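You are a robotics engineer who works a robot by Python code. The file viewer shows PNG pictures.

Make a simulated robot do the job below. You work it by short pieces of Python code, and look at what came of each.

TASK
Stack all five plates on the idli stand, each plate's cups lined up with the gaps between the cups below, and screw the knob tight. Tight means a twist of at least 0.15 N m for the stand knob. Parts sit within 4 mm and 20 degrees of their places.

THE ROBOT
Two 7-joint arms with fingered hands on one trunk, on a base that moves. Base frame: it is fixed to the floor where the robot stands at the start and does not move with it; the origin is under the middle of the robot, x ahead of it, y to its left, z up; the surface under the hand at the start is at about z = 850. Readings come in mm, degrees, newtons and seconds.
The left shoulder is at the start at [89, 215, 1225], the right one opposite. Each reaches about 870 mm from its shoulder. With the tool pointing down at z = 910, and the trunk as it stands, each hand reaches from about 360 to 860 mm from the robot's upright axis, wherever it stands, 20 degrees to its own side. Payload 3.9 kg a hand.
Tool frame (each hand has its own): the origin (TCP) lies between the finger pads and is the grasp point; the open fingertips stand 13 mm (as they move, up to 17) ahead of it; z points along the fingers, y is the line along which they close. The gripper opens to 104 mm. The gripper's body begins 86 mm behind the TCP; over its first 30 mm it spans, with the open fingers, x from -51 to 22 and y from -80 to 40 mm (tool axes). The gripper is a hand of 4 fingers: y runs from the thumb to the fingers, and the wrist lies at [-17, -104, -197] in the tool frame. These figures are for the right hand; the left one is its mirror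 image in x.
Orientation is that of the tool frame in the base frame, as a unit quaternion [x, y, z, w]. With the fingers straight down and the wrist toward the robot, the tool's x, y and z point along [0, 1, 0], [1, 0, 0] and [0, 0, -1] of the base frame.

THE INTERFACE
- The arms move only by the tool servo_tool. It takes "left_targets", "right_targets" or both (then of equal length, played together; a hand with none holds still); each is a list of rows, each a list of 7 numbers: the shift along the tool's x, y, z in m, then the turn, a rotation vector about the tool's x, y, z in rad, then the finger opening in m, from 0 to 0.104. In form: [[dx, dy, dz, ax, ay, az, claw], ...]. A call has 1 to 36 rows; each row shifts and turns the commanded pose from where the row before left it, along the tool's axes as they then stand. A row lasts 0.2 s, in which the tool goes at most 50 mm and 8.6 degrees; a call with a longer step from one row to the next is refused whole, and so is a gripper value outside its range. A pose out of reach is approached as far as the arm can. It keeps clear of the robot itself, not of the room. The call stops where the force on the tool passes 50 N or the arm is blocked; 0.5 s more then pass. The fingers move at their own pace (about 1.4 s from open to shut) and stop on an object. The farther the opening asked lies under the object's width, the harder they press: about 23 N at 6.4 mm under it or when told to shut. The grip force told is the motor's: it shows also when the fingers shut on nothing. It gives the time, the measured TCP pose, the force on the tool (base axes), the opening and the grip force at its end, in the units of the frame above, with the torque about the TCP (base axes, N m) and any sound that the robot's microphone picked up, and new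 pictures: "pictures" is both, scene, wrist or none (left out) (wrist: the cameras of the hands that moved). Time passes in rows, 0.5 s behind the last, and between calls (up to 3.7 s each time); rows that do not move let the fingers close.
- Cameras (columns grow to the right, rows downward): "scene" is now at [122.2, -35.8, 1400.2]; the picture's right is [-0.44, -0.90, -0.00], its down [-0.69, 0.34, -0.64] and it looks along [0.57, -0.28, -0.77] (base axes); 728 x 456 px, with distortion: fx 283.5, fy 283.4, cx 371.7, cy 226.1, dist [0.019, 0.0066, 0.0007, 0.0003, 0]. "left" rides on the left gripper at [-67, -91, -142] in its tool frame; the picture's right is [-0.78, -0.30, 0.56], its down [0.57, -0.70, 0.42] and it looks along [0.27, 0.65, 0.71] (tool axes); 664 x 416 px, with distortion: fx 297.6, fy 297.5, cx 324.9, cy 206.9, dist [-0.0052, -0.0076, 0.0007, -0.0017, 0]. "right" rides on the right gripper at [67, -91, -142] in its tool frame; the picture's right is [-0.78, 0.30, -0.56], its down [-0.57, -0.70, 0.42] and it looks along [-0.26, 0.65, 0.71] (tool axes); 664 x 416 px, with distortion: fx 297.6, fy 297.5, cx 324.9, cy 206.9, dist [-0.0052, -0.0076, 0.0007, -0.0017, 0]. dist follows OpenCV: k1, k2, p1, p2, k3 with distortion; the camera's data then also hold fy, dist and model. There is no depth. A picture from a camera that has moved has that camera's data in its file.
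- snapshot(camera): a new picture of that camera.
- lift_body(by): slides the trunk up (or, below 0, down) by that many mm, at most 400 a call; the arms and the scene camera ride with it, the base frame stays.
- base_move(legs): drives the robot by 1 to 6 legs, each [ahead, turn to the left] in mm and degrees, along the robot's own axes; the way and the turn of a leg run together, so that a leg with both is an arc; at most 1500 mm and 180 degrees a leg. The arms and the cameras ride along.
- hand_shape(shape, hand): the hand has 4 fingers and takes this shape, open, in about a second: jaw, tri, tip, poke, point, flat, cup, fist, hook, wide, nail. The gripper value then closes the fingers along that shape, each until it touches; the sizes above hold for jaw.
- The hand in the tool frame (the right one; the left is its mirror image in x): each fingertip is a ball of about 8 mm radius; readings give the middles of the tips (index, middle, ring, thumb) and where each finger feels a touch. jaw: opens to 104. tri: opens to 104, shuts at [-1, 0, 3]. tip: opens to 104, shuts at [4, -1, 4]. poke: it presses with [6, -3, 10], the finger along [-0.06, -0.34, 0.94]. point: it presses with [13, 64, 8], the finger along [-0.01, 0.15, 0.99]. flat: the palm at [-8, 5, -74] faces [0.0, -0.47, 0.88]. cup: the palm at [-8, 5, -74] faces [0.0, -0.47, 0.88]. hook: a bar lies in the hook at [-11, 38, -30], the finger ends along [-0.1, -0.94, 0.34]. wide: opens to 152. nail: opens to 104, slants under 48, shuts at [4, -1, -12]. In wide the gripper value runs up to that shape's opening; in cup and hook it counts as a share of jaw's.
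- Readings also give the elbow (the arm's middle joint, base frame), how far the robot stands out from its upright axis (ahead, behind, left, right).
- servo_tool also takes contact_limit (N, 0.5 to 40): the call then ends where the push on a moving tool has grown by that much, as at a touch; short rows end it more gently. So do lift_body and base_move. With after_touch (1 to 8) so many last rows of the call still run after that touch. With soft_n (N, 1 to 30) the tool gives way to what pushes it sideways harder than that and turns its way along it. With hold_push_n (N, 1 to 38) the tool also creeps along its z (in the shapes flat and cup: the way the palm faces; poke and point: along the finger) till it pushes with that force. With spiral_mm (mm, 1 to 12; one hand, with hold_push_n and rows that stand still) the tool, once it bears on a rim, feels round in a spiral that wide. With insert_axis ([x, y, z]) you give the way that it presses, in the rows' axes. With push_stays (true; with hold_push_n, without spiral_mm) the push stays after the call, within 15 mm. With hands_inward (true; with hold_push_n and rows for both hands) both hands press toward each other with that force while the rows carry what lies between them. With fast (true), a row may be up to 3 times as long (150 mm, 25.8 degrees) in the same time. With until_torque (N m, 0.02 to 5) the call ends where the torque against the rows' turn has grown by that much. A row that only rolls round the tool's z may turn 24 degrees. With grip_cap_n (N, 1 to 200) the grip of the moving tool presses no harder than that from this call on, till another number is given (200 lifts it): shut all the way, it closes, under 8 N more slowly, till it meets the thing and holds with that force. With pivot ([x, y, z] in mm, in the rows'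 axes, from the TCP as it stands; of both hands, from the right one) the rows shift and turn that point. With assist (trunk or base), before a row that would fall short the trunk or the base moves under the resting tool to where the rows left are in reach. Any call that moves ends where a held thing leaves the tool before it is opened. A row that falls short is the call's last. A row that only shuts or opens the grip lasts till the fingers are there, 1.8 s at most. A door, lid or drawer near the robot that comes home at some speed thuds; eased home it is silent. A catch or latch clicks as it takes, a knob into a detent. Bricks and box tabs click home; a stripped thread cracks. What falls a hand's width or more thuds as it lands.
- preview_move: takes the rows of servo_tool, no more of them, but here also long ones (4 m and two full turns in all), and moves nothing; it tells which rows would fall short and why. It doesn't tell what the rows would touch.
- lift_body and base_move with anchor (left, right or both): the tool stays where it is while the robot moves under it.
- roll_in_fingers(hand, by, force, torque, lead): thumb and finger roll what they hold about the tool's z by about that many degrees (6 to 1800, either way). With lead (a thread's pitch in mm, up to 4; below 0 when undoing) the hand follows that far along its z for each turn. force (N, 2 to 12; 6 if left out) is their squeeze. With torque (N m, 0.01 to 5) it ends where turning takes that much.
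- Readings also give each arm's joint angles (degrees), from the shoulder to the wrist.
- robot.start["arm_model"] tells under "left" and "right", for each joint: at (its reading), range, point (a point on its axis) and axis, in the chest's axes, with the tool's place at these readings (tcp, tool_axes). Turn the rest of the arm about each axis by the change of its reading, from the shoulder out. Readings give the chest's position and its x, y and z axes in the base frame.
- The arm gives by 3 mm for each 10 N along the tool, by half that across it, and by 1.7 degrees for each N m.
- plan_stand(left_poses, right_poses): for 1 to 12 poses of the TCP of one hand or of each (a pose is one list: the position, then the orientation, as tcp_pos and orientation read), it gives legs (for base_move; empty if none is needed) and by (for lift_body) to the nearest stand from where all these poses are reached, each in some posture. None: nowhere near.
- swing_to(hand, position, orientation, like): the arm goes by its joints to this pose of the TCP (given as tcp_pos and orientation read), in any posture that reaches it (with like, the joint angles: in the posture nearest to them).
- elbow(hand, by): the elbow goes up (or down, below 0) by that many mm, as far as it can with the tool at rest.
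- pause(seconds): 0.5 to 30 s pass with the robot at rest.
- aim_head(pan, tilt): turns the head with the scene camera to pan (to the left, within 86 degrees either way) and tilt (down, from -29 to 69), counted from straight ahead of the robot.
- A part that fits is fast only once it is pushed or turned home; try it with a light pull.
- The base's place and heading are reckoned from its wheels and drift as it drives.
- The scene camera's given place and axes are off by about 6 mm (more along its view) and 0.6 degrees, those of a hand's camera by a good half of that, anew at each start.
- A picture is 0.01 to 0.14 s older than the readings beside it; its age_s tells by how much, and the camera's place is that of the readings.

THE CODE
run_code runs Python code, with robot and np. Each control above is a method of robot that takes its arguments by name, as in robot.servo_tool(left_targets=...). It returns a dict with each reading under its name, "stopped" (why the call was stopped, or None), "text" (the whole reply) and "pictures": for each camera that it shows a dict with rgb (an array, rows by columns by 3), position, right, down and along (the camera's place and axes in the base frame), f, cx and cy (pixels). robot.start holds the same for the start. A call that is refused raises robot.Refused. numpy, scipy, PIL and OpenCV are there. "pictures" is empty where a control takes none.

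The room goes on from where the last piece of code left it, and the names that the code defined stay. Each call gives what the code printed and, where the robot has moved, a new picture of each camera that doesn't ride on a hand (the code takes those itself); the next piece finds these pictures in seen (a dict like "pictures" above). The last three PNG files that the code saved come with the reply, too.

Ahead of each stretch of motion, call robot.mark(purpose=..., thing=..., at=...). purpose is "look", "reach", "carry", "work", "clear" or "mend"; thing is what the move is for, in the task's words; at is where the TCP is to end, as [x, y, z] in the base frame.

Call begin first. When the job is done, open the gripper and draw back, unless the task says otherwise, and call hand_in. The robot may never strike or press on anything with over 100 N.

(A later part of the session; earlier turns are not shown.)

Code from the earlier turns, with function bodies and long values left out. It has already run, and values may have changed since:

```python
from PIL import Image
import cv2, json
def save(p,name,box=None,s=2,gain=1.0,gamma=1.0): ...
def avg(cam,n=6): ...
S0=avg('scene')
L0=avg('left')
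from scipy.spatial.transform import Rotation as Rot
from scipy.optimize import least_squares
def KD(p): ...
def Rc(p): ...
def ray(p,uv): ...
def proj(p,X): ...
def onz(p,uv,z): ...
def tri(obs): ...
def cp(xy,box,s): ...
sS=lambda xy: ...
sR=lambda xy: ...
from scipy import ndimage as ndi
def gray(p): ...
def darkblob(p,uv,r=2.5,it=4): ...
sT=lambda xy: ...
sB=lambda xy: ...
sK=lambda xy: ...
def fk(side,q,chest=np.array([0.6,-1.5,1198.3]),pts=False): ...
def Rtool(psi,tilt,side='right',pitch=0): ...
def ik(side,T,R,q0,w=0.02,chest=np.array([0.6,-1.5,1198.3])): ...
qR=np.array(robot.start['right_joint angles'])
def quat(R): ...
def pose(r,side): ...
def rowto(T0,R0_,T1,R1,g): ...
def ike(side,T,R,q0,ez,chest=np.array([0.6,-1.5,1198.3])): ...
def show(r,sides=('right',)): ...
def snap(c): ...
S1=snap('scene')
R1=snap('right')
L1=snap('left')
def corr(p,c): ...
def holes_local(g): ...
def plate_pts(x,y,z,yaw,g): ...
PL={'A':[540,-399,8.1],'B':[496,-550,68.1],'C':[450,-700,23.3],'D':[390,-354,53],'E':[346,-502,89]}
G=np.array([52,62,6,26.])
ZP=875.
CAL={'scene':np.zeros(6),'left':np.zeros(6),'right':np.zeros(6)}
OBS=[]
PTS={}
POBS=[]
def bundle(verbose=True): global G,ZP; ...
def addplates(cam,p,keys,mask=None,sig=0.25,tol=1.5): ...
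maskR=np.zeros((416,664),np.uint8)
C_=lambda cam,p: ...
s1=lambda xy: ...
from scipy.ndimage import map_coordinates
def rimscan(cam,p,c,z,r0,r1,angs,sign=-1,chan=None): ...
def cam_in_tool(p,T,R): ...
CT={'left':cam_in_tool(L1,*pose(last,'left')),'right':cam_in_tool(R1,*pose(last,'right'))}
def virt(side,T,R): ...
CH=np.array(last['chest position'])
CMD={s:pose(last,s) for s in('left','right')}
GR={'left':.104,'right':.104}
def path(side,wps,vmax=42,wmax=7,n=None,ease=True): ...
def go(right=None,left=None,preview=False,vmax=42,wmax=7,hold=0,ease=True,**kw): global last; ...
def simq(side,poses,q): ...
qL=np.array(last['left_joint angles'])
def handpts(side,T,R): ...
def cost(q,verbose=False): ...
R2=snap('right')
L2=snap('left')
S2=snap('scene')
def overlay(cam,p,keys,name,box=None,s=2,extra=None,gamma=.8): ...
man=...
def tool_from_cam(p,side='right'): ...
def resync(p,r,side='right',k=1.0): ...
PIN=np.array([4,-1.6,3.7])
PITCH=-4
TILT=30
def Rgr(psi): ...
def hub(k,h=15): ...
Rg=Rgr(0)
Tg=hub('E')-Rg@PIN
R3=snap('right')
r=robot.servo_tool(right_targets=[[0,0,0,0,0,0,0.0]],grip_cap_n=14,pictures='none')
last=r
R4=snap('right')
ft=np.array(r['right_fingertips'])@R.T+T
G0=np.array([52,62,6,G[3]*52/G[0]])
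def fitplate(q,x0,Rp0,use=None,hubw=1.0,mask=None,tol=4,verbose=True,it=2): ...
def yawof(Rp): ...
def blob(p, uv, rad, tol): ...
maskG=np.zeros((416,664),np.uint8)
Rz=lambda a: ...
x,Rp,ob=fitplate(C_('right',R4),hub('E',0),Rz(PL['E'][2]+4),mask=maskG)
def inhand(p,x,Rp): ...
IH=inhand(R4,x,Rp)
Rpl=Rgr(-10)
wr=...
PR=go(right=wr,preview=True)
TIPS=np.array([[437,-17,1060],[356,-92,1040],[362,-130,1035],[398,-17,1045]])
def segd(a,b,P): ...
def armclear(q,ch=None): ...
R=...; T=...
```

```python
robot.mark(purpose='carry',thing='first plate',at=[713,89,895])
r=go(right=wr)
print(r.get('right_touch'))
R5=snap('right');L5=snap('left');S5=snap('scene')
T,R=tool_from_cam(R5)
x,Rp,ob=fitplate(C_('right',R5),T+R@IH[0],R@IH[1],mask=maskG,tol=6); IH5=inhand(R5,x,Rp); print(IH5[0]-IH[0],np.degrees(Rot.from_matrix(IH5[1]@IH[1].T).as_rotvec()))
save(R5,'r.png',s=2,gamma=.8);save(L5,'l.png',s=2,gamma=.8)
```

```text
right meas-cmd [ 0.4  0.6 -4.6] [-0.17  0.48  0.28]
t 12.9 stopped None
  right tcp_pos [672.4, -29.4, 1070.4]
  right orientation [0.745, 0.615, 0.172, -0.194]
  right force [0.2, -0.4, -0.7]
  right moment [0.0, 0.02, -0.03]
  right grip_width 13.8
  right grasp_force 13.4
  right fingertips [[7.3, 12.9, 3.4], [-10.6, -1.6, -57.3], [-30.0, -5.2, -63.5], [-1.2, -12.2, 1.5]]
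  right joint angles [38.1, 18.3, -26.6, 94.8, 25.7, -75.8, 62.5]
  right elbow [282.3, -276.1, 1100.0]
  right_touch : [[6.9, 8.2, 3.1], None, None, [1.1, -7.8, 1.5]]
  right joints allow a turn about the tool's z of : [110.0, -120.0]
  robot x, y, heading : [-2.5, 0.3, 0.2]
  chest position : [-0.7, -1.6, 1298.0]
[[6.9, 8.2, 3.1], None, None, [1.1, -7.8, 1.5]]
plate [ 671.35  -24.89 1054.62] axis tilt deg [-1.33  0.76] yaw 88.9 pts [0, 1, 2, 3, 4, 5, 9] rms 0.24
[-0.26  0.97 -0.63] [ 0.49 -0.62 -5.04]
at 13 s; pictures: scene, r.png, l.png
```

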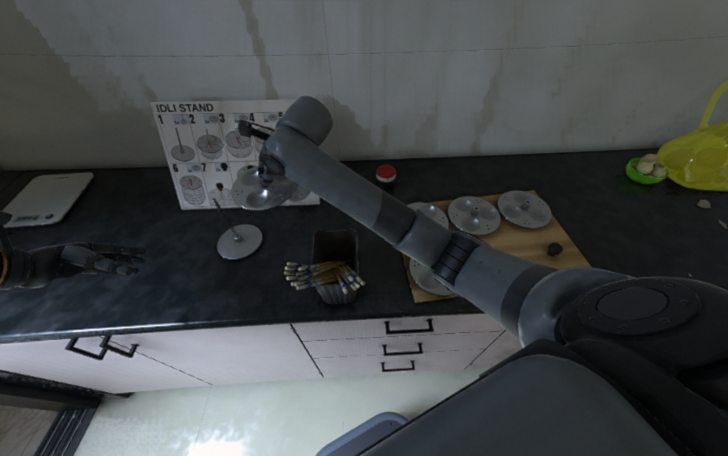

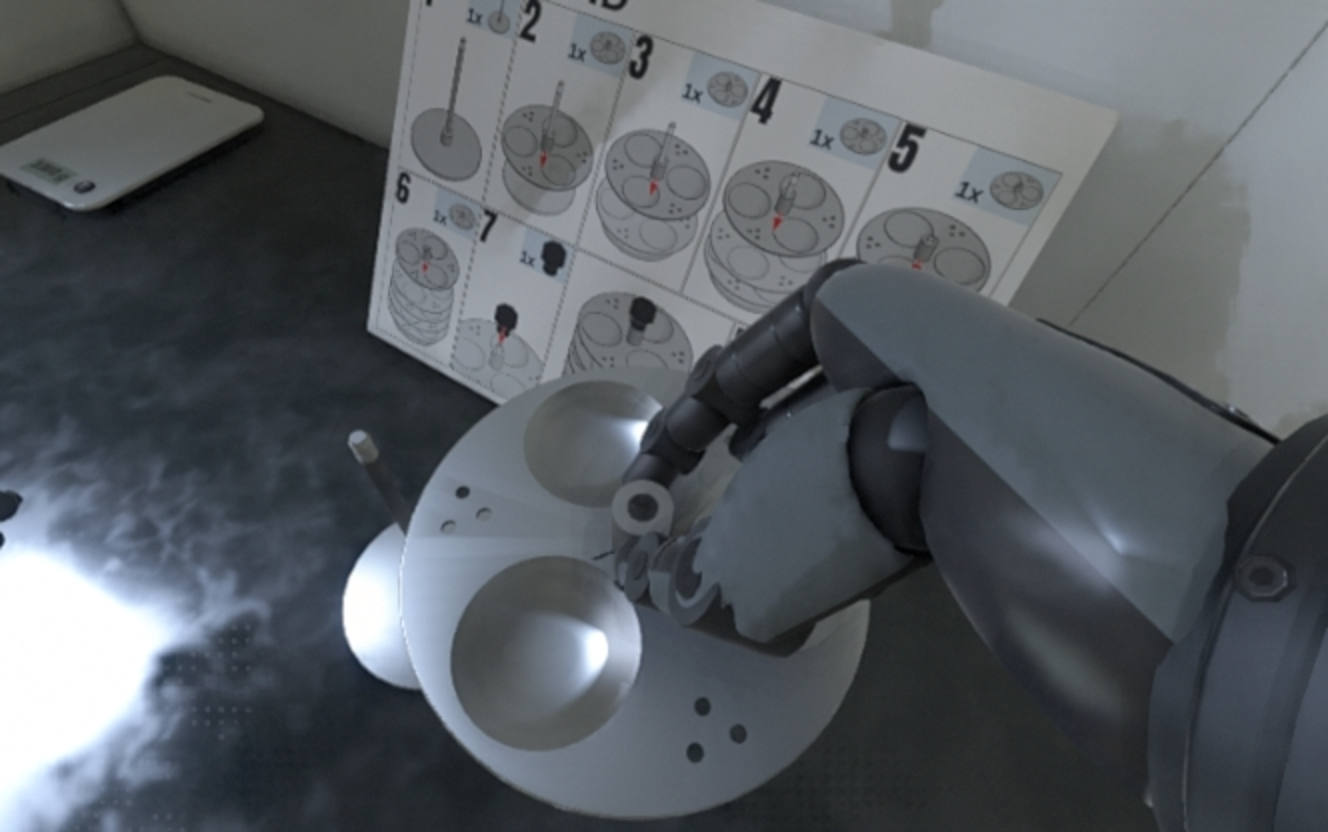

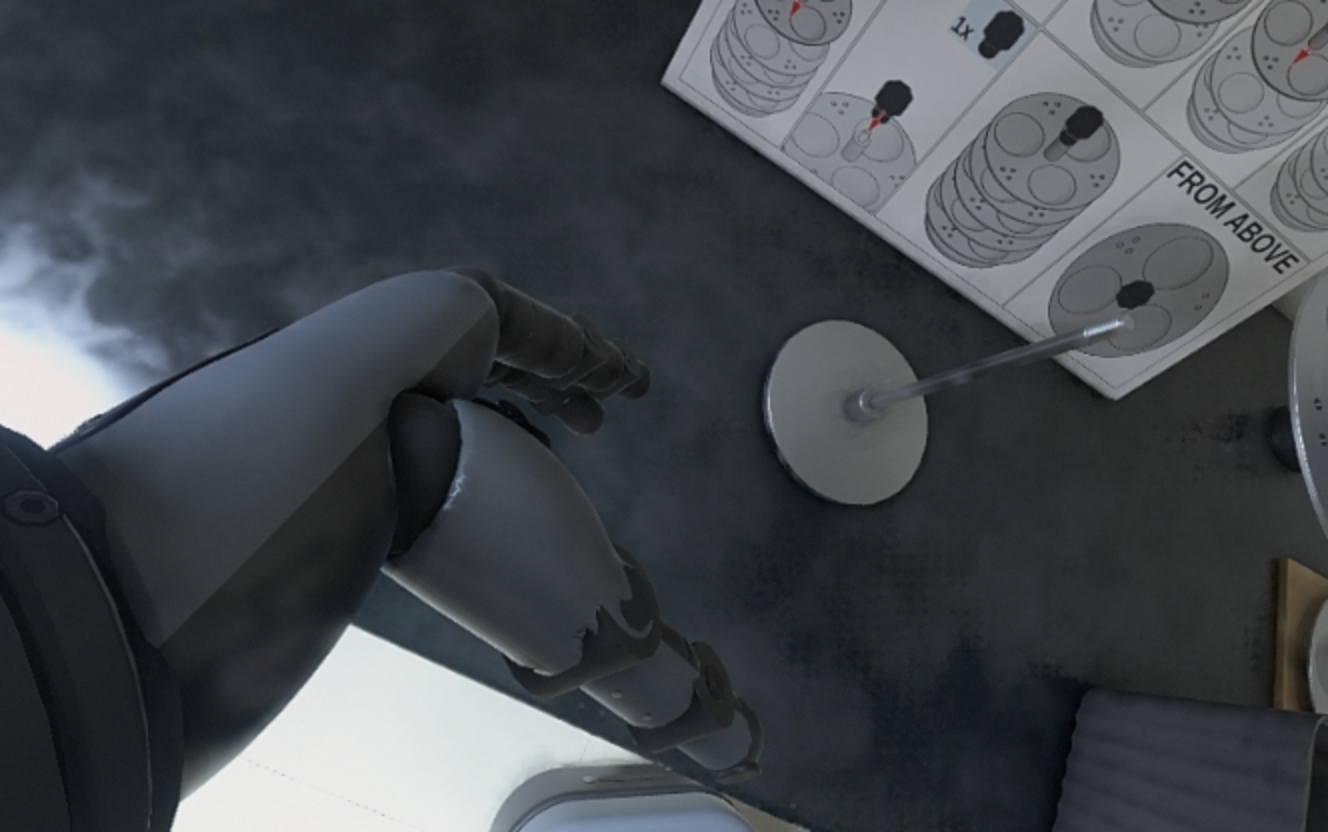

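```python
def rimpts(q,x,Rp,rad,mask=None,span=4.,angs=np.arange(0,360,5),thr=3):
    a=np.asarray(q['rgb'],np.float32); out=[]
    for t in np.radians(angs):
        P=lambda rr,tt:x+Rp@np.array([rr*np.cos(tt),rr*np.sin(tt),0])
        uv,u2,u3=proj(q,[P(rad,t),P(rad,t+.01),P(rad+1,t)])
        if not(8<uv[0]<a.shape[1]-9 and 8<uv[1]<a.shape[0]-9): continue
        if mask is not None and mask[int(uv[1]),int(uv[0])]: continue
        tg=(u2-uv)/np.linalg.norm(u2-uv); n=np.array([tg[1],-tg[0]]); n*=np.sign(n@(u3-uv))
        ss=np.arange(-span-2,span+2.01,.2); v=0
        for k in(-1,0,1):
            pts=uv+ss[:,None]*n+k*tg; v=v+np.stack([map_coordinates(a[...,c],[pts[:,1],pts[:,0]],order=1) for c in range(3)],1)/3
        d=np.linalg.norm(ndi.gaussian_filter1d(v,3,axis=0,order=1),axis=1)*5; d[np.abs(ss)>span]=0
        j=d.argmax()
        if d[j]>thr and abs(ss[j])<span-.1: out.append((t,uv+ss[j]*n,n))
    return out
def draw(q,name,box,s,pts=(),lines=(),gamma=.8,uvs=()):
    a=np.asarray(q['rgb']).astype(np.float32); a=(255*(a/255)**gamma).astype(np.uint8)
    im=np.array(Image.fromarray(a).crop(box).resize((int((box[2]-box[0])*s),int((box[3]-box[1])*s)),Image.BICUBIC))
    cv=lambda uv:np.clip(np.round(((np.asarray(uv)+.5-box[:2])*s-.5)*8),-1e6,1e6).astype(np.int32)
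    for L in lines: cv2.polylines(im,[cv(proj(q,L))],False,(0,255,0),1,cv2.LINE_AA,3)
    if len(pts):
        for c in cv(proj(q,pts)): cv2.circle(im,tuple(int(z) for z in c),12,(255,0,0),-1,cv2.LINE_AA,3)
    for c in uvs: cv2.circle(im,tuple(int(z) for z in cv(c)),10,(255,255,0),-1,cv2.LINE_AA,3)
    if name: Image.fromarray(im).save(name)
    return im
def circ(x,Rp,rad,h=0,n=73): t=np.linspace(0,2*np.pi,n); return np.c_[rad*np.cos(t),rad*np.sin(t),np.full(n,h)]@Rp.T+x
q=C_('right',R5)
draw(q,'r.png',(160,170,450,416),4.5,holes_local(G0)@Rp.T+x,[circ(x,Rp,75),circ(x,Rp,8.75,G0[3])])
a=draw(q,None,(160,200,220,260),12); b=draw(C_('left',L5),None,(520,135,580,195),12,gamma=1)
Image.fromarray(np.hstack([a,b])).save('a.png')
save(S5,'b.png',(195,160,305,270),9,gamma=.7)
```

```text
at 13 s; pictures: r.png, a.png, b.png
```

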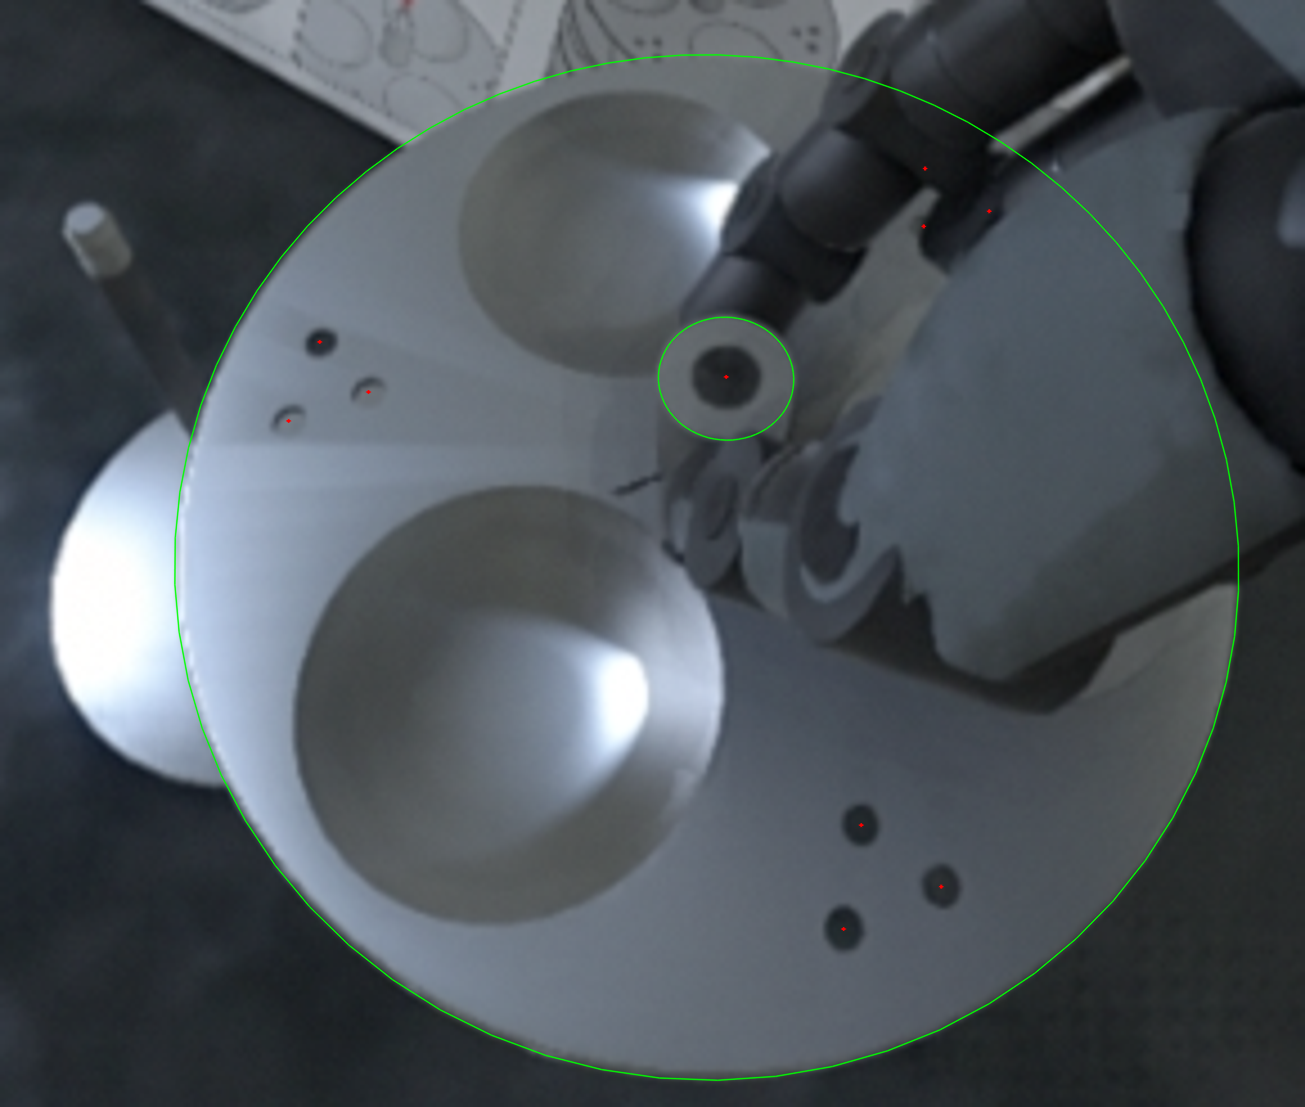

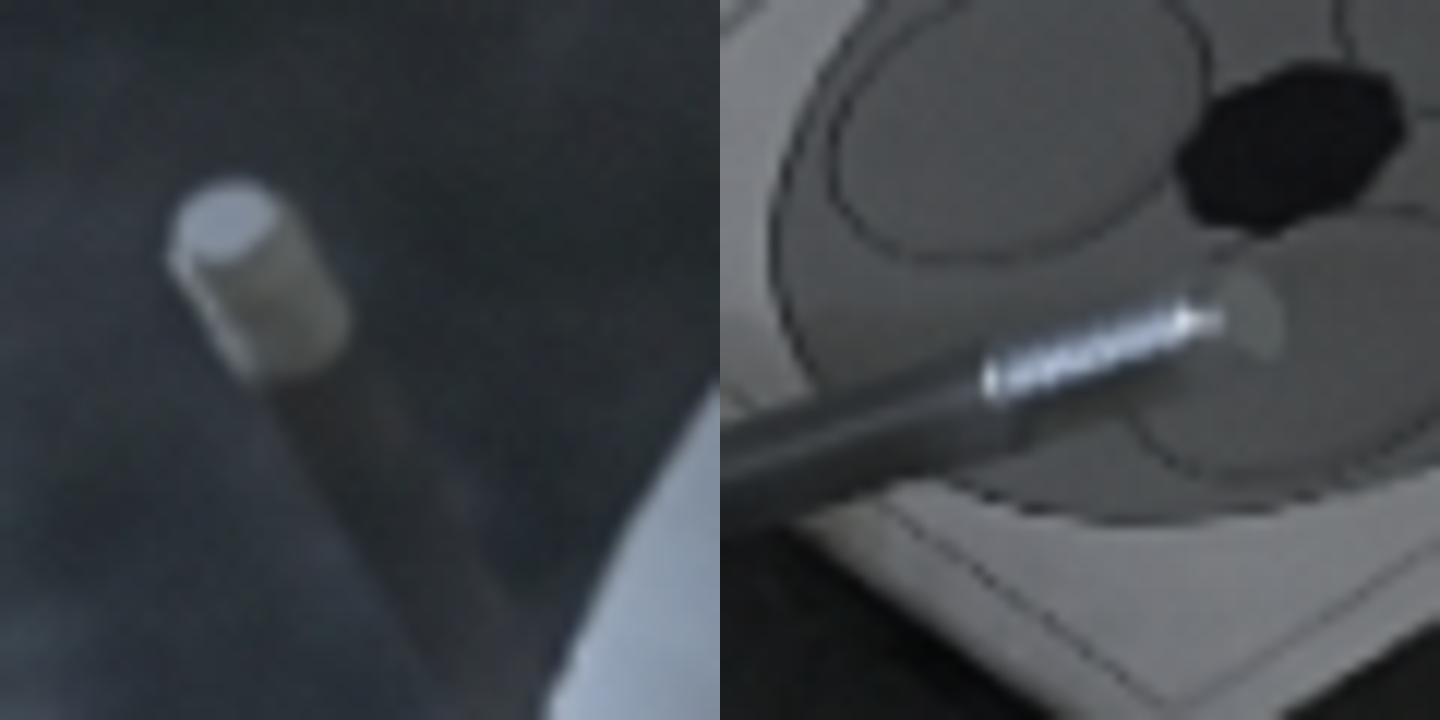

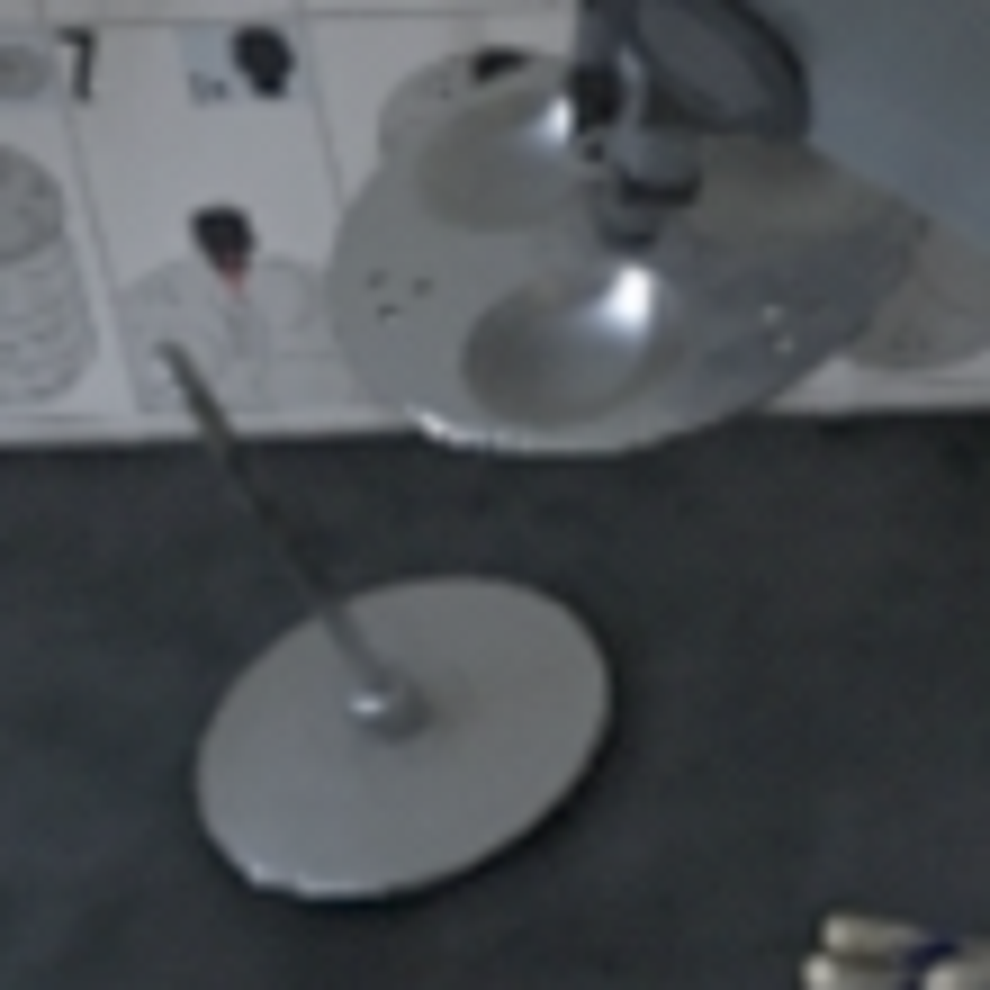

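```python
h2=lambda a:cp(a,(0,0),2)
tipR=cp((228,222),(160,200),12);tipL=cp((530,315),(520,135),12);tipS=cp((168,350),(195,160),9)
print('tip',tri([(C_('right',R5),tipR),(C_('left',L5),tipL),(C_('scene',S5),tipS)]))
bl=tri([(C_('right',R5),h2((367,330))),(C_('left',L5),h2((663,82))),(C_('scene',S1),(180,209))])
br=tri([(C_('right',R1),h2((311,218))),(C_('left',L5),h2((1116,399))),(C_('left',L1),h2((899,466))),(C_('right',R2),h2((416,102)))])
tr=tri([(C_('right',R5),h2((1118,112))),(C_('left',L1),h2((762,138))),(C_('left',L0),h2((688,12))),(C_('scene',S2),(309,98))])
print(bl,br,tr,sep='\n')
O=br[0];ex=bl[0]-O;W_=np.linalg.norm(ex);ex/=W_;ey=tr[0]-O;ey-=ex*(ey@ex);H_=np.linalg.norm(ey);ey/=H_;print(W_,H_,ex,ey)
def rect(q,res=1.0):
    a,b=np.meshgrid(np.arange(W_,0,-res),np.arange(H_,0,-res)); X=O+a[...,None]*ex+b[...,None]*ey
    dep=(X-q['position'])@q['along']; uv=proj(q,X.reshape(-1,3)).reshape(*a.shape,2).astype(np.float32); uv[dep<20]=-10
    return cv2.remap(gray(q),uv[...,0],uv[...,1],cv2.INTER_CUBIC),X,uv
VW=[('right',R5),('left',L5),('left',L1),('left',L0),('scene',S2),('right',R1),('scene',S0),('right',R2)]
RC=[rect(C_(c,p)) for c,p in VW]
Image.fromarray(np.clip(np.vstack([np.hstack([a[0] for a in RC[:3]]),np.hstack([a[0] for a in RC[3:6]]),np.hstack([RC[6][0],RC[7][0],RC[7][0]*0])])*1.6,0,255).astype(np.uint8)).save('a.png')
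```

```text
tip (array([ 711.2 ,   95.98, 1024.34]), [np.float64(0.843707854264796), np.float64(1.8873896744566225), np.float64(1.5281723852427147)])
(array([912.86, 236.25, 854.06]), [np.float64(0.49625702363225943), np.float64(1.3628285545502128), np.float64(1.811122730346496)])
(array([ 754.18, -152.76,  853.51]), [np.float64(1.399078586742243), np.float64(1.5753520057934818), np.float64(1.788974366018149), np.float64(2.50496403731344)])
(array([ 890.72, -210.61, 1115.14]), [np.float64(0.8765640944543946), np.float64(2.6258371741240984), np.float64(2.012412480963995), np.float64(4.725555530516701)])
420.1276286723726 300.72560837344093 [0.38 0.93 0.  ] [ 0.46 -0.19  0.87]
at 13 s; pictures: a.png
```

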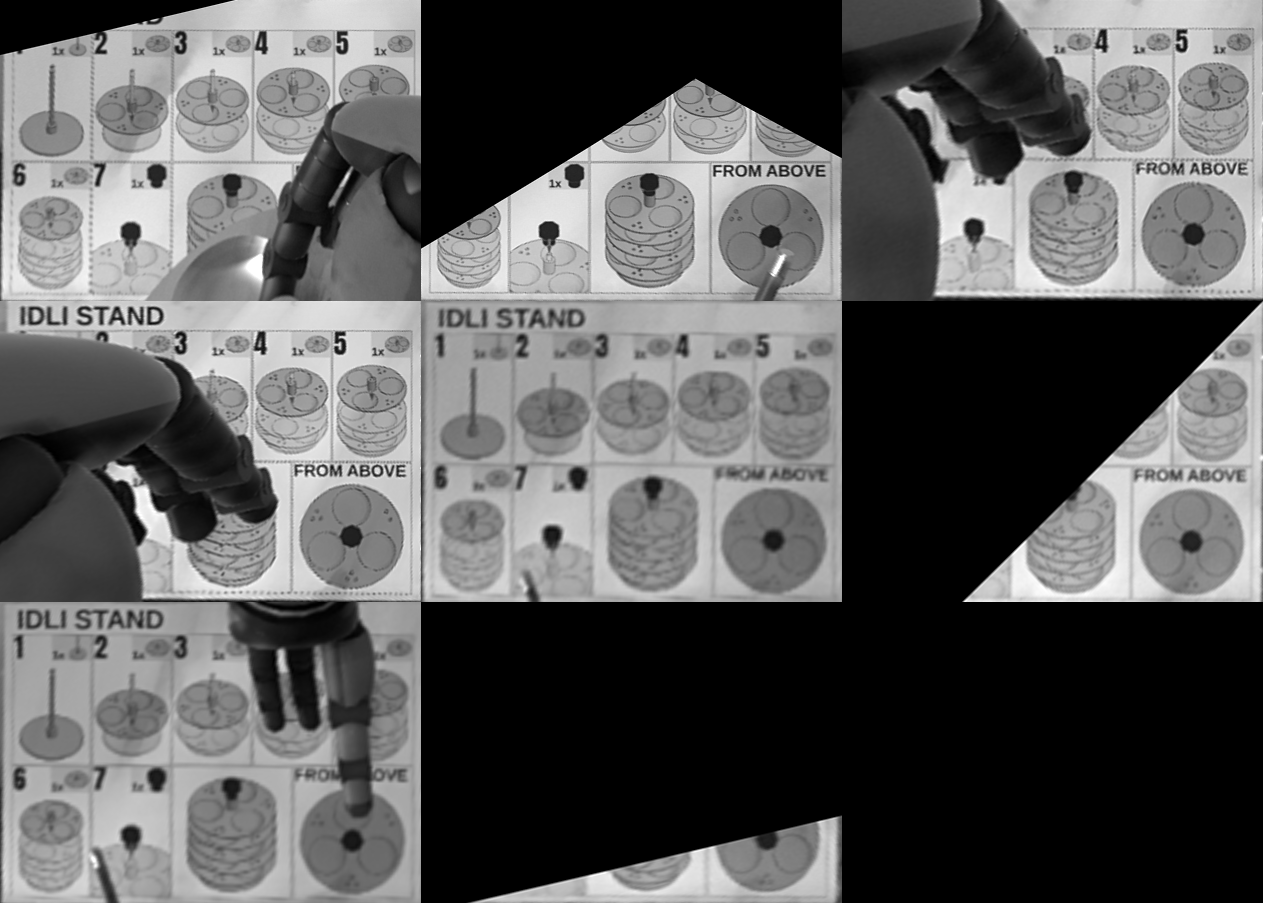

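```python
feat=[(130,236),(155,178),(231,187),(351,238),(320,172),(385,172),(50,218),(100,177),(20,177),(102,45),(182,45),(262,45),(342,45),(292,90),(372,90),(212,90),(232,272),(50,138),(130,112),(395,45),(292,140),(372,140),(50,272)]
ref=RC[4][0]; h=13
for k in list(PTS): del PTS[k]
POBS.clear()
for n,(fx,fy) in enumerate(feat):
    tp=ndi.gaussian_filter(ref,.5)[fy-h:fy+h+1,fx-h:fx+h+1]; got=[]
    for (cam,p),(im,X,uv) in zip(VW,RC):
        im=np.pad(ndi.gaussian_filter(im,1.0 if cam!='scene' else .5),20); w=im[fy-h-6+20:fy+h+7+20,fx-h-6+20:fx+h+7+20]
        if (w[4:-4,4:-4]<1).any(): continue
        m=cv2.matchTemplate(w.astype(np.float32),tp.astype(np.float32),cv2.TM_CCOEFF_NORMED); j,i=np.unravel_index(m.argmax(),m.shape)
        if m.max()<.88 or not(0<i<12 and 0<j<12): continue
        di=.5*(m[j,i-1]-m[j,i+1])/(m[j,i-1]-2*m[j,i]+m[j,i+1]);dj=.5*(m[j-1,i]-m[j+1,i])/(m[j-1,i]-2*m[j,i]+m[j+1,i])
        px,py=fx+i-6+di,fy+j-6+dj
        got.append((cam,p,f'c{n}',np.array([map_coordinates(uv[...,c],[[py],[px]],order=1)[0] for c in(0,1)]),.3))
    if len(got)>=3: PTS[f'c{n}']=RC[4][1][fy,fx].copy(); POBS+=got
PTS['tip']=np.array([711,96,1024.]); POBS+=[('right',R5,'tip',np.array(tipR),.3),('left',L5,'tip',np.array(tipL),.4),('scene',S5,'tip',np.array(tipS),.6)]
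print(len(PTS),len(POBS))
import io,contextlib
b=io.StringIO()
with contextlib.redirect_stdout(b): bundle()
print('\n'.join(l for l in b.getvalue().split('\n') if not l.startswith('c')))
print('tip',tri([(C_('right',R5),tipR),(C_('left',L5),tipL),(C_('scene',S5),tipS)]))
# base circle
pp=[]
for cam,p,mask in (('left',L5,None),('scene',S5,None),('right',R1,None),('scene',S0,None)):
    q=C_(cam,p); pp.append((q,rimpts(q,np.array([*PTS['tip'][:2],858]),np.eye(3),61,span=3)))
def f(z):
    return np.concatenate([[(proj(q,[[z[0]+z[3]*np.cos(t),z[1]+z[3]*np.sin(t),z[2]]])[0]-uv)@n for t,uv,n in o] for q,o in pp])
s=least_squares(f,[711,96,858,61],loss='cauchy',f_scale=.4);print('base',s.x,np.median(np.abs(s.fun)))
x,Rp,ob=fitplate(C_('right',R5),x,Rp,mask=maskG)
```

```text
19 73
rms 0.4346915152239603 n 696
scene [-2.12 -5.71 -1.3  -0.7  -0.33 -0.18] +- [1.19 1.46 1.37 0.09 0.07 0.07]
left [ 1.32  0.07 -1.27 -0.08  0.02  0.29] +- [1.49 1.32 1.34 0.12 0.15 0.14]
right [-0.29  1.17  0.49 -0.25 -0.37  0.04] +- [1.   0.94 1.25 0.05 0.07 0.07]
A [ 539.69 -397.18    8.02] +- [1.25 0.77 0.1 ]
B [ 495.36 -548.66   68.  ] +- [1.27 0.88 0.12]
C [ 449.39 -699.18   23.03] +- [1.32 1.05 0.14]
D [ 388.7  -351.77   53.  ] +- [1.26 0.78 0.09]
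E [ 345.78 -502.98   89.95] +- [1.27 0.87 0.09]
G [52.11 62.11  5.99 24.9 ] ZP 870.5710090960888 [0.09 0.09 0.03 0.23 0.89]
tip [ 711.27   94.34 1026.78] [1.34 0.82 0.89]

tip (array([ 711.33,   94.21, 1026.61]), [np.float64(0.24100397735782422), np.float64(0.13142944725570876), np.float64(0.33093916702979886)])
base [711.34  94.81 858.03  60.12] 0.10944355313573456
plate [ 673.69  -25.3  1053.98] axis tilt deg [-1.31  0.75] yaw 88.8 pts [0, 1, 2, 3, 4, 5, 9] rms 0.25
at 13 s; pictures: none, as the robot has not moved
```

```python
ROD=np.array([711.3,94.4,1026.7]); IH=inhand(R5,x,Rp)
resync(R5,r)
def tool_for(xp,yaw,IH,Rref):
    # tool pose that puts the plate level at xp with the given yaw (mod 120, nearest to Rref)
    Rp_=Rref@IH[1]; y0=np.degrees(np.arctan2(Rp_[1,0],Rp_[0,0])); y=y0+((yaw-y0+60)%120-60)
    R=Rz(y)@IH[1].T; return np.array(xp)-R@IH[0],R
Th,Rh=tool_for([ROD[0],ROD[1],1040],88,IH,CMD['right'][1]); print(Th,Rh)
Tb=Th-[0,0,165]
wr=[(Th+[-6,-18,14],Rh,0),(Th+[0,0,8],Rh,0),(Th,Rh,0),(Tb,Rh,0)]
PR=go(right=wr,preview=True)
CH=np.array([0.3,-1.2,1297.])
for (T,R),(q,e,el) in zip(PR['right'][1],simq('right',PR['right'][1],np.array(last['right_joint angles']))): print(T.round(0),q.round(0),round(e,1),el.round(0),round(armclear(q)))
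```

```text
resync [-0.26  0.6  -3.86] [-0.23  0.53  0.23]  cam-read [-1.32 -0.01  1.49]
[ 709.04   90.08 1057.91] [[ 0.21  0.98  0.  ]
 [ 0.84 -0.18  0.51]
 [ 0.5  -0.1  -0.86]]
10 every row is in reach
right fingertips at the last pose, as now bent (base frame): [[725.0, 96.0, 893.0], [706.0, 51.0, 938.0], [699.0, 33.0, 934.0], [698.0, 92.0, 893.0]]
[ 675.  -17. 1071.] [ 40.  17. -27.  93.  25. -76.  63.] 0.0 [ 288. -269. 1101.] 142
[ 683.    9. 1072.] [ 43.  14. -29.  89.  24. -75.  65.] 0.0 [ 298. -252. 1108.] 134
[ 694.   44. 1072.] [ 47.  11. -31.  82.  23. -73.  67.] 0.0 [ 311. -228. 1121.] 126
[ 705.   79. 1071.] [ 52.   7. -33.  74.  22. -71.  70.] 0.0 [ 323. -202. 1136.] 124
[ 709.   90. 1042.] [ 51.   5. -35.  69.  21. -66.  70.] 0.0 [ 319. -193. 1133.] 116
[ 709.   90. 1006.] [ 49.   4. -36.  66.  20. -61.  70.] 0.0 [ 312. -192. 1124.] 103
[709.  90. 969.] [ 48.   3. -38.  62.  19. -56.  70.] 0.0 [ 306. -189. 1117.] 90
[709.  90. 932.] [ 47.   2. -39.  56.  18. -51.  70.] 0.0 [ 302. -182. 1114.] 78
[709.  90. 906.] [ 47.   1. -40.  51.  18. -46.  70.] 0.0 [ 300. -176. 1113.] 70
[709.  90. 893.] [ 47.  -0. -40.  48.  18. -44.  70.] 0.0 [ 299. -171. 1113.] 67
at 13 s; pictures: scene
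```

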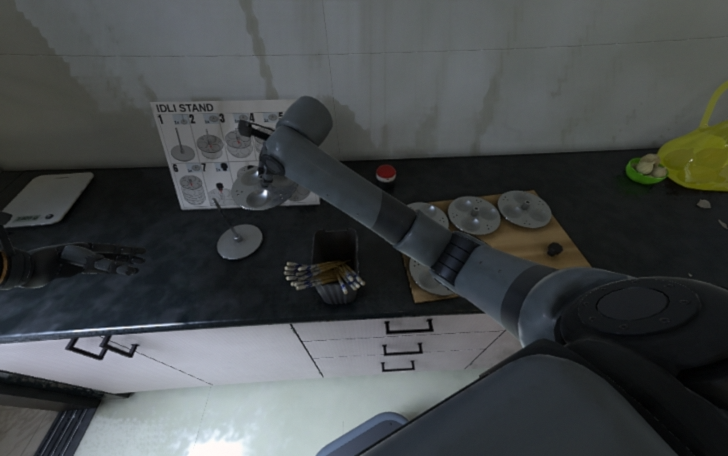

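```python
q1,e=ike('right',*CMD['right'],np.array(last['right_joint angles']),1100+80,CH); print(q1.round(0))
for (T,R),(q,e,el) in list(zip(PR['right'][1],simq('right',PR['right'][1],q1)))[::3]: print(T.round(0),q.round(0),round(e,1),el.round(0),round(armclear(q)))
r=robot.elbow(hand='right',by=80); last=r; show(r); print(pose(r,'right')[0]-CMD['right'][0])
r=go(right=wr[:3],vmax=30)
R6=snap('right');L6=snap('left');S6=snap('scene')
T,R=tool_from_cam(R6)
x,Rp,ob=fitplate(C_('right',R6),T+R@IH[0],R@IH[1],mask=maskG,tol=6); IH6=inhand(R6,x,Rp); print(IH6[0]-IH[0],np.degrees(Rot.from_matrix(IH6[1]@IH[1].T).as_rotvec()))
draw(C_('right',R6),'r.png',(0,0,664,416),2,holes_local(G0)@Rp.T+x,[circ(x,Rp,75)])
draw(C_('left',L6),'l.png',(464,50,664,290),5,np.vstack([holes_local(G0)@Rp.T+x,ROD]),[circ(x,Rp,75),circ(x,Rp,8.75,G0[3]),np.array([ROD,ROD-[0,0,150]])])
```

```text
[ 50.  41. -50.  98.  42. -62.  82.]
[ 675.  -17. 1071.] [ 52.  39. -50.  96.  41. -63.  83.] 0.0 [ 316. -349. 1180.] 217
[ 705.   79. 1071.] [ 62.  23. -55.  78.  40. -62.  86.] 0.0 [ 353. -261. 1193.] 191
[709.  90. 969.] [ 57.  16. -61.  66.  34. -50.  87.] 0.0 [ 339. -235. 1160.] 133
[709.  90. 893.] [ 55.  10. -64.  52.  32. -39.  86.] 0.0 [ 327. -207. 1142.] 95
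t 14.1 stopped None
  right tcp_pos [672.8, -29.9, 1070.5]
  right orientation [0.745, 0.614, 0.173, -0.194]
  right force [0.0, -0.1, -1.2]
  right moment [0.0, -0.02, -0.04]
  right grip_width 11.6
  right grasp_force 14.1
  right fingertips [[7.3, 12.9, 3.4], [-10.7, -2.2, -57.5], [-30.3, -4.2, -65.7], [0.3, -13.0, 2.9]]
  right joint angles [48.9, 39.2, -47.2, 98.1, 40.6, -63.8, 80.4]
  right elbow [311.6, -353.0, 1171.1]
  right_touch : [[7.2, 8.2, 4.1], None, None, [1.8, -6.8, 2.3]]
  robot x, y, heading : [-2.5, 0.3, 0.2]
  chest position : [1.2, 0.1, 1295.7]
[ 1.06 -0.5  -0.64]
right meas-cmd [ 2.26 -0.38 -0.91] [-0.38 -0.31 -0.12]
t 16.0 stopped None
  right tcp_pos [711.3, 89.7, 1057.0]
  right orientation [0.751, 0.606, 0.168, -0.2]
  right force [-0.2, 0.5, -1.0]
  right moment [0.01, -0.04, 0.02]
  right grip_width 11.6
  right grasp_force 14.4
  right fingertips [[7.3, 12.9, 3.4], [-10.7, -2.2, -57.5], [-30.3, -4.2, -65.7], [1.2, -12.9, 3.3]]
  right joint angles [61.2, 19.0, -53.9, 73.7, 36.7, -60.9, 84.2]
  right elbow [350.2, -244.1, 1184.0]
  right_touch : [[7.0, 8.0, 4.6], None, None, [2.5, -8.9, 2.7]]
  right joints allow a turn about the tool's z of : [60.0, -50.0]
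  robot x, y, heading : [-2.5, 0.3, 0.2]
  chest position : [1.2, -1.0, 1296.9]
plate [ 712.33   96.17 1040.78] axis tilt deg [-0.11  0.62] yaw 84.2 pts [0, 1, 2, 3, 4, 5, 9] rms 0.11
[ 0.55 -0.43  0.56] [-1.75  0.02  3.16]
at 16 s; pictures: scene, r.png, l.png
```

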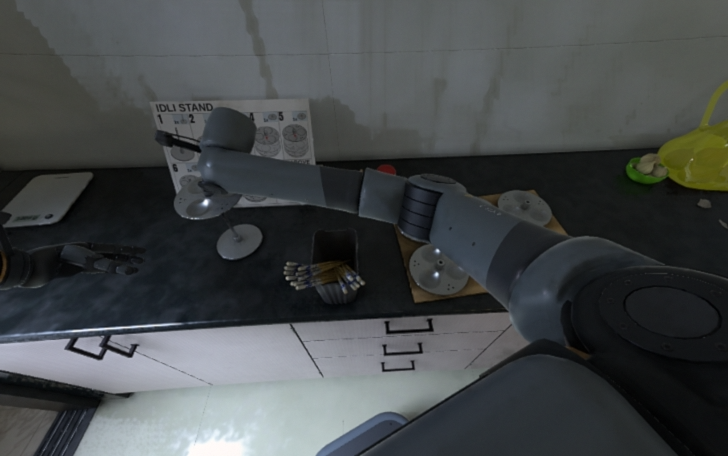

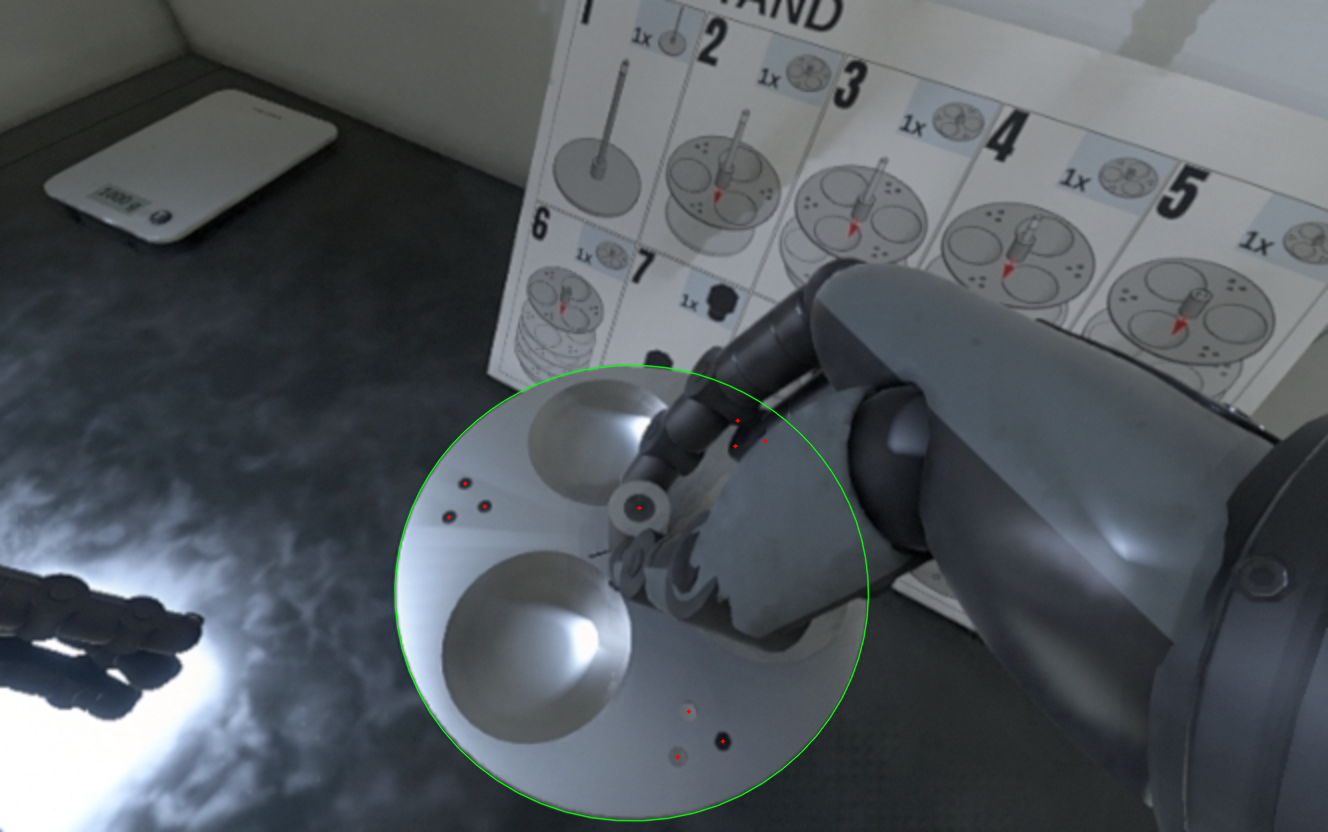

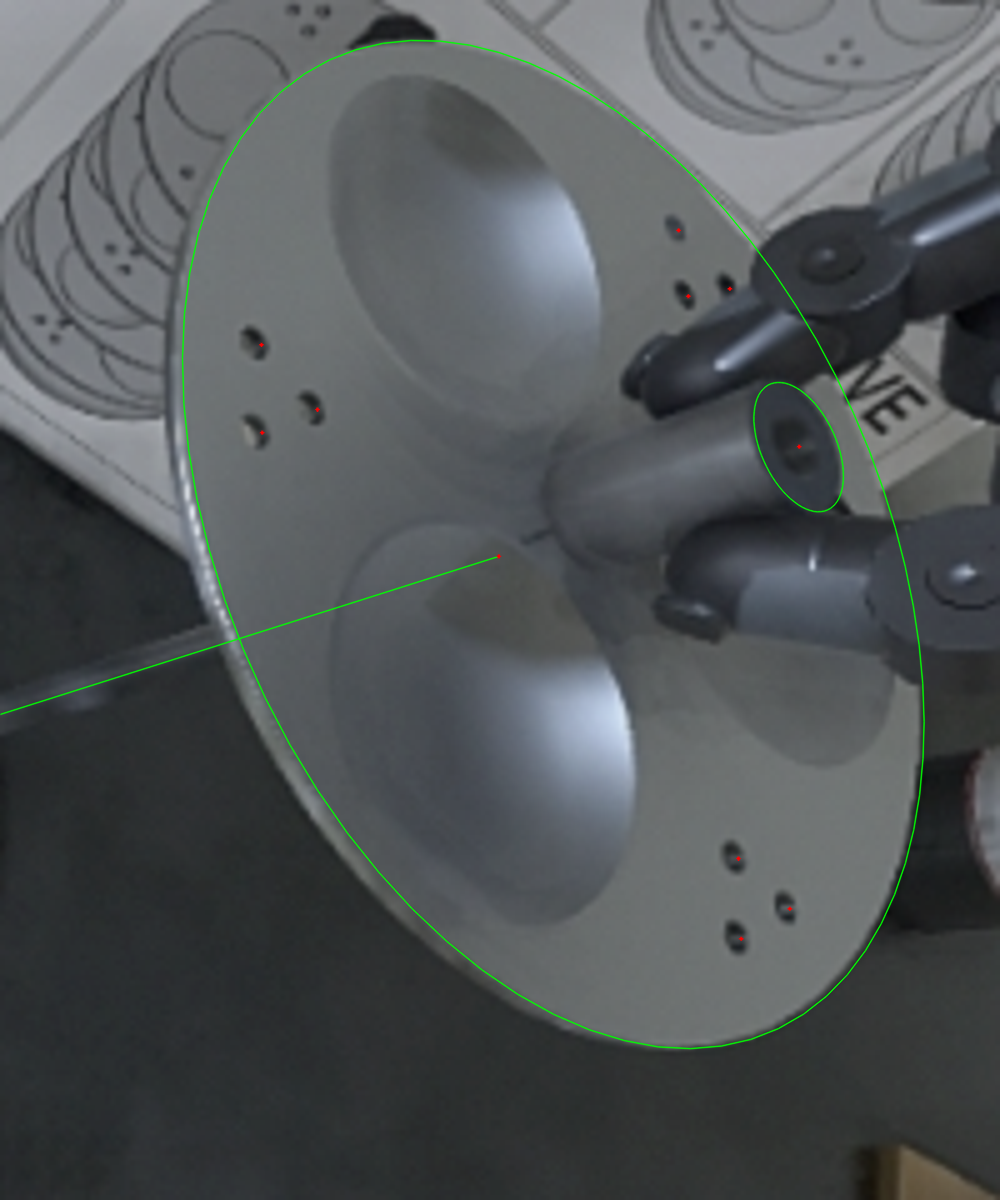

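```python
CARD={k:v.copy() for k,v in PTS.items() if k.startswith('c')}
def cardmatch(q):
    im,X,uv=rect(q); im=np.pad(ndi.gaussian_filter(im,1.0),20); out=[];h=13
    for n,(fx,fy) in enumerate(feat):
        if f'c{n}' not in CARD: continue
        tp=ndi.gaussian_filter(ref,.5)[fy-h:fy+h+1,fx-h:fx+h+1]; w=im[fy-h-6+20:fy+h+7+20,fx-h-6+20:fx+h+7+20]
        if (w[4:-4,4:-4]<1).any(): continue
        m=cv2.matchTemplate(w.astype(np.float32),tp.astype(np.float32),cv2.TM_CCOEFF_NORMED); j,i=np.unravel_index(m.argmax(),m.shape)
        if m.max()<.88 or not(0<i<12 and 0<j<12): continue
        di=.5*(m[j,i-1]-m[j,i+1])/(m[j,i-1]-2*m[j,i]+m[j,i+1]);dj=.5*(m[j-1,i]-m[j+1,i])/(m[j-1,i]-2*m[j,i]+m[j+1,i])
        out.append((CARD[f'c{n}'],np.array([map_coordinates(uv[...,c],[[fy+j-6+dj],[fx+i-6+di]],order=1)[0] for c in(0,1)])))
    return out
def refine(cam,p,verbose=True):
    q=C_(cam,p); m=cardmatch(q)
    if len(m)<2: return q
    X=np.array([a for a,b in m]);U=np.array([b for a,b in m])
    s=least_squares(lambda e:np.r_[((proj(corr(q,e),X)-U)/.3).ravel(),e/np.array([.5,.5,.5,.08,.08,.08])],np.zeros(6),loss='soft_l1')
    if verbose: print(cam,'card pts',len(m),'corr',s.x,'rms px',(s.fun[:-6].std()*.3).round(2))
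    return corr(q,s.x)
def fitbase(q,c0=None,verbose=True):
    c=np.array(ROD[:2] if c0 is None else c0)
    o=rimpts(q,np.array([*c,858]),np.eye(3),60.1,span=2.5)
    s=least_squares(lambda z:np.array([(proj(q,[[z[0]+60.1*np.cos(t),z[1]+60.1*np.sin(t),858]])[0]-uv)@n for t,uv,n in o]),c,loss='cauchy',f_scale=.3)
    if verbose: print('base',s.x,len(o),np.median(np.abs(s.fun)).round(2))
    return s.x
qL5=refine('left',L5); B0=fitbase(qL5); print('tip from L5',onz(qL5,tipL,1026.7),'from R5',onz(refine('right',R5),tipR,1026.7))
qR6=refine('right',R6);qL6=refine('left',L6)
xr,Rr_,obr=fitplate(qR6,x,Rp,mask=maskG); xl,Rl_,obl=fitplate(qL6,x,Rp,tol=3); fitbase(qL6)
```

```text
left card pts 4 corr [-0.01  0.06  0.04 -0.01 -0.   -0.  ] rms px 0.07
base [711.18  94.9 ] 72 0.13
right card pts 14 corr [-0.12  0.07  0.18 -0.01 -0.03  0.01] rms px 0.04
tip from L5 [ 711.24   94.25 1026.7 ] from R5 [ 711.42   94.42 1026.7 ]
right card pts 12 corr [ 0.29 -0.04 -0.45  0.02  0.06  0.  ] rms px 0.27
left card pts 2 corr [-0.02  0.04 -0.01 -0.01  0.   -0.  ] rms px 0.07
plate [ 712.24   95.69 1041.22] axis tilt deg [-0.14  0.67] yaw 84.2 pts [0, 1, 2, 3, 4, 5, 9] rms 0.11
plate [ 712.28   97.42 1040.98] axis tilt deg [-0.19  0.52] yaw 84.3 pts [0, 1, 2, 3, 4, 5, 6, 7, 8, 9] rms 0.54
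base [711.24  94.91] 71 0.11
at 16 s; pictures: none, as the robot has not moved
```

```python
ROD=np.array([711.3,94.5,1026.7])
def level_delta(Rp):
    a=Rp[:,2]; ax=np.cross(a,[0,0,1.]); return Rot.from_rotvec(ax/np.linalg.norm(ax)*np.arccos(np.clip(a[2],-1,1))).as_matrix()
def moved(xp,dR,xp_new,side='right'):
    T,R=CMD[side]; return np.array(xp_new)+dR@(T-xp),dR@R
xp=np.array([712.25,96.0,1041.1]); dR=level_delta(Rr_)
T1,R1_=moved(xp,dR,[ROD[0],ROD[1],1035]); 
r=go(right=[(T1,R1_,0),(T1-[0,0,28],R1_,0)],vmax=5,contact_limit=3)
def look(IHg,name=True,zoom=(364,50,664,330)):
    global qR,qL,pR,pL
    pR=snap('right');pL=snap('left'); qR=refine('right',pR,False);qL=refine('left',pL,False)
    T,R=tool_from_cam(pR)
    x,Rp,ob=fitplate(qR,T+R@IHg[0],R@IHg[1],mask=maskG,tol=6); ih=inhand(pR,x,Rp)
    print('in hand',ih[0],'change',ih[0]-IHg[0],np.degrees(Rot.from_matrix(ih[1]@IHg[1].T).as_rotvec()))
    if name:
        draw(qR,'r.png',(130,130,490,416),3,holes_local(G0)@Rp.T+x,[circ(x,Rp,75)])
        draw(qL,'l.png',zoom,4,np.vstack([holes_local(G0)@Rp.T+x,ROD]),[circ(x,Rp,75),circ(np.array([*ROD[:2],858]),np.eye(3),60.1)])
    return x,Rp,ih
x,Rp,IH=look(IH6); fitbase(qL)
```

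```text
right meas-cmd [1.17 0.51 1.45] [-0.35 -0.16 -0.22]
t 18.1 stopped None
  right tcp_pos [709.3, 88.9, 1025.2]
  right orientation [0.751, 0.604, 0.17, -0.206]
  right force [0.4, 0.7, 0.4]
  right moment [0.01, -0.03, 0.0]
  right grip_width 11.5
  right grasp_force 14.1
  right fingertips [[7.3, 12.9, 3.4], [-10.7, -2.2, -57.5], [-30.3, -4.2, -65.7], [0.3, -12.6, 3.5]]
  right joint angles [58.3, 18.3, -54.7, 72.0, 34.9, -57.2, 84.2]
  right elbow [344.4, -243.5, 1168.3]
  right_touch : [[6.6, 7.7, 4.3], None, None, [2.1, -7.3, 3.7]]
  right joints allow a turn about the tool's z of : [60.0, -40.0]
  robot x, y, heading : [-2.5, 0.3, 0.2]
  chest position : [-0.3, 0.2, 1294.9]
plate [ 710.95   93.35 1008.11] axis tilt deg [-0.28 -0.83] yaw 85.0 pts [0, 1, 2, 3, 4, 5, 9] rms 0.17
in hand [-4.2   1.38 17.11] change [ 0.1  -1.46 -1.07] [ 0.26  0.69 -0.85]
base [711.14  94.91] 72 0.12
at 18 s; pictures: scene, r.png, l.png
```

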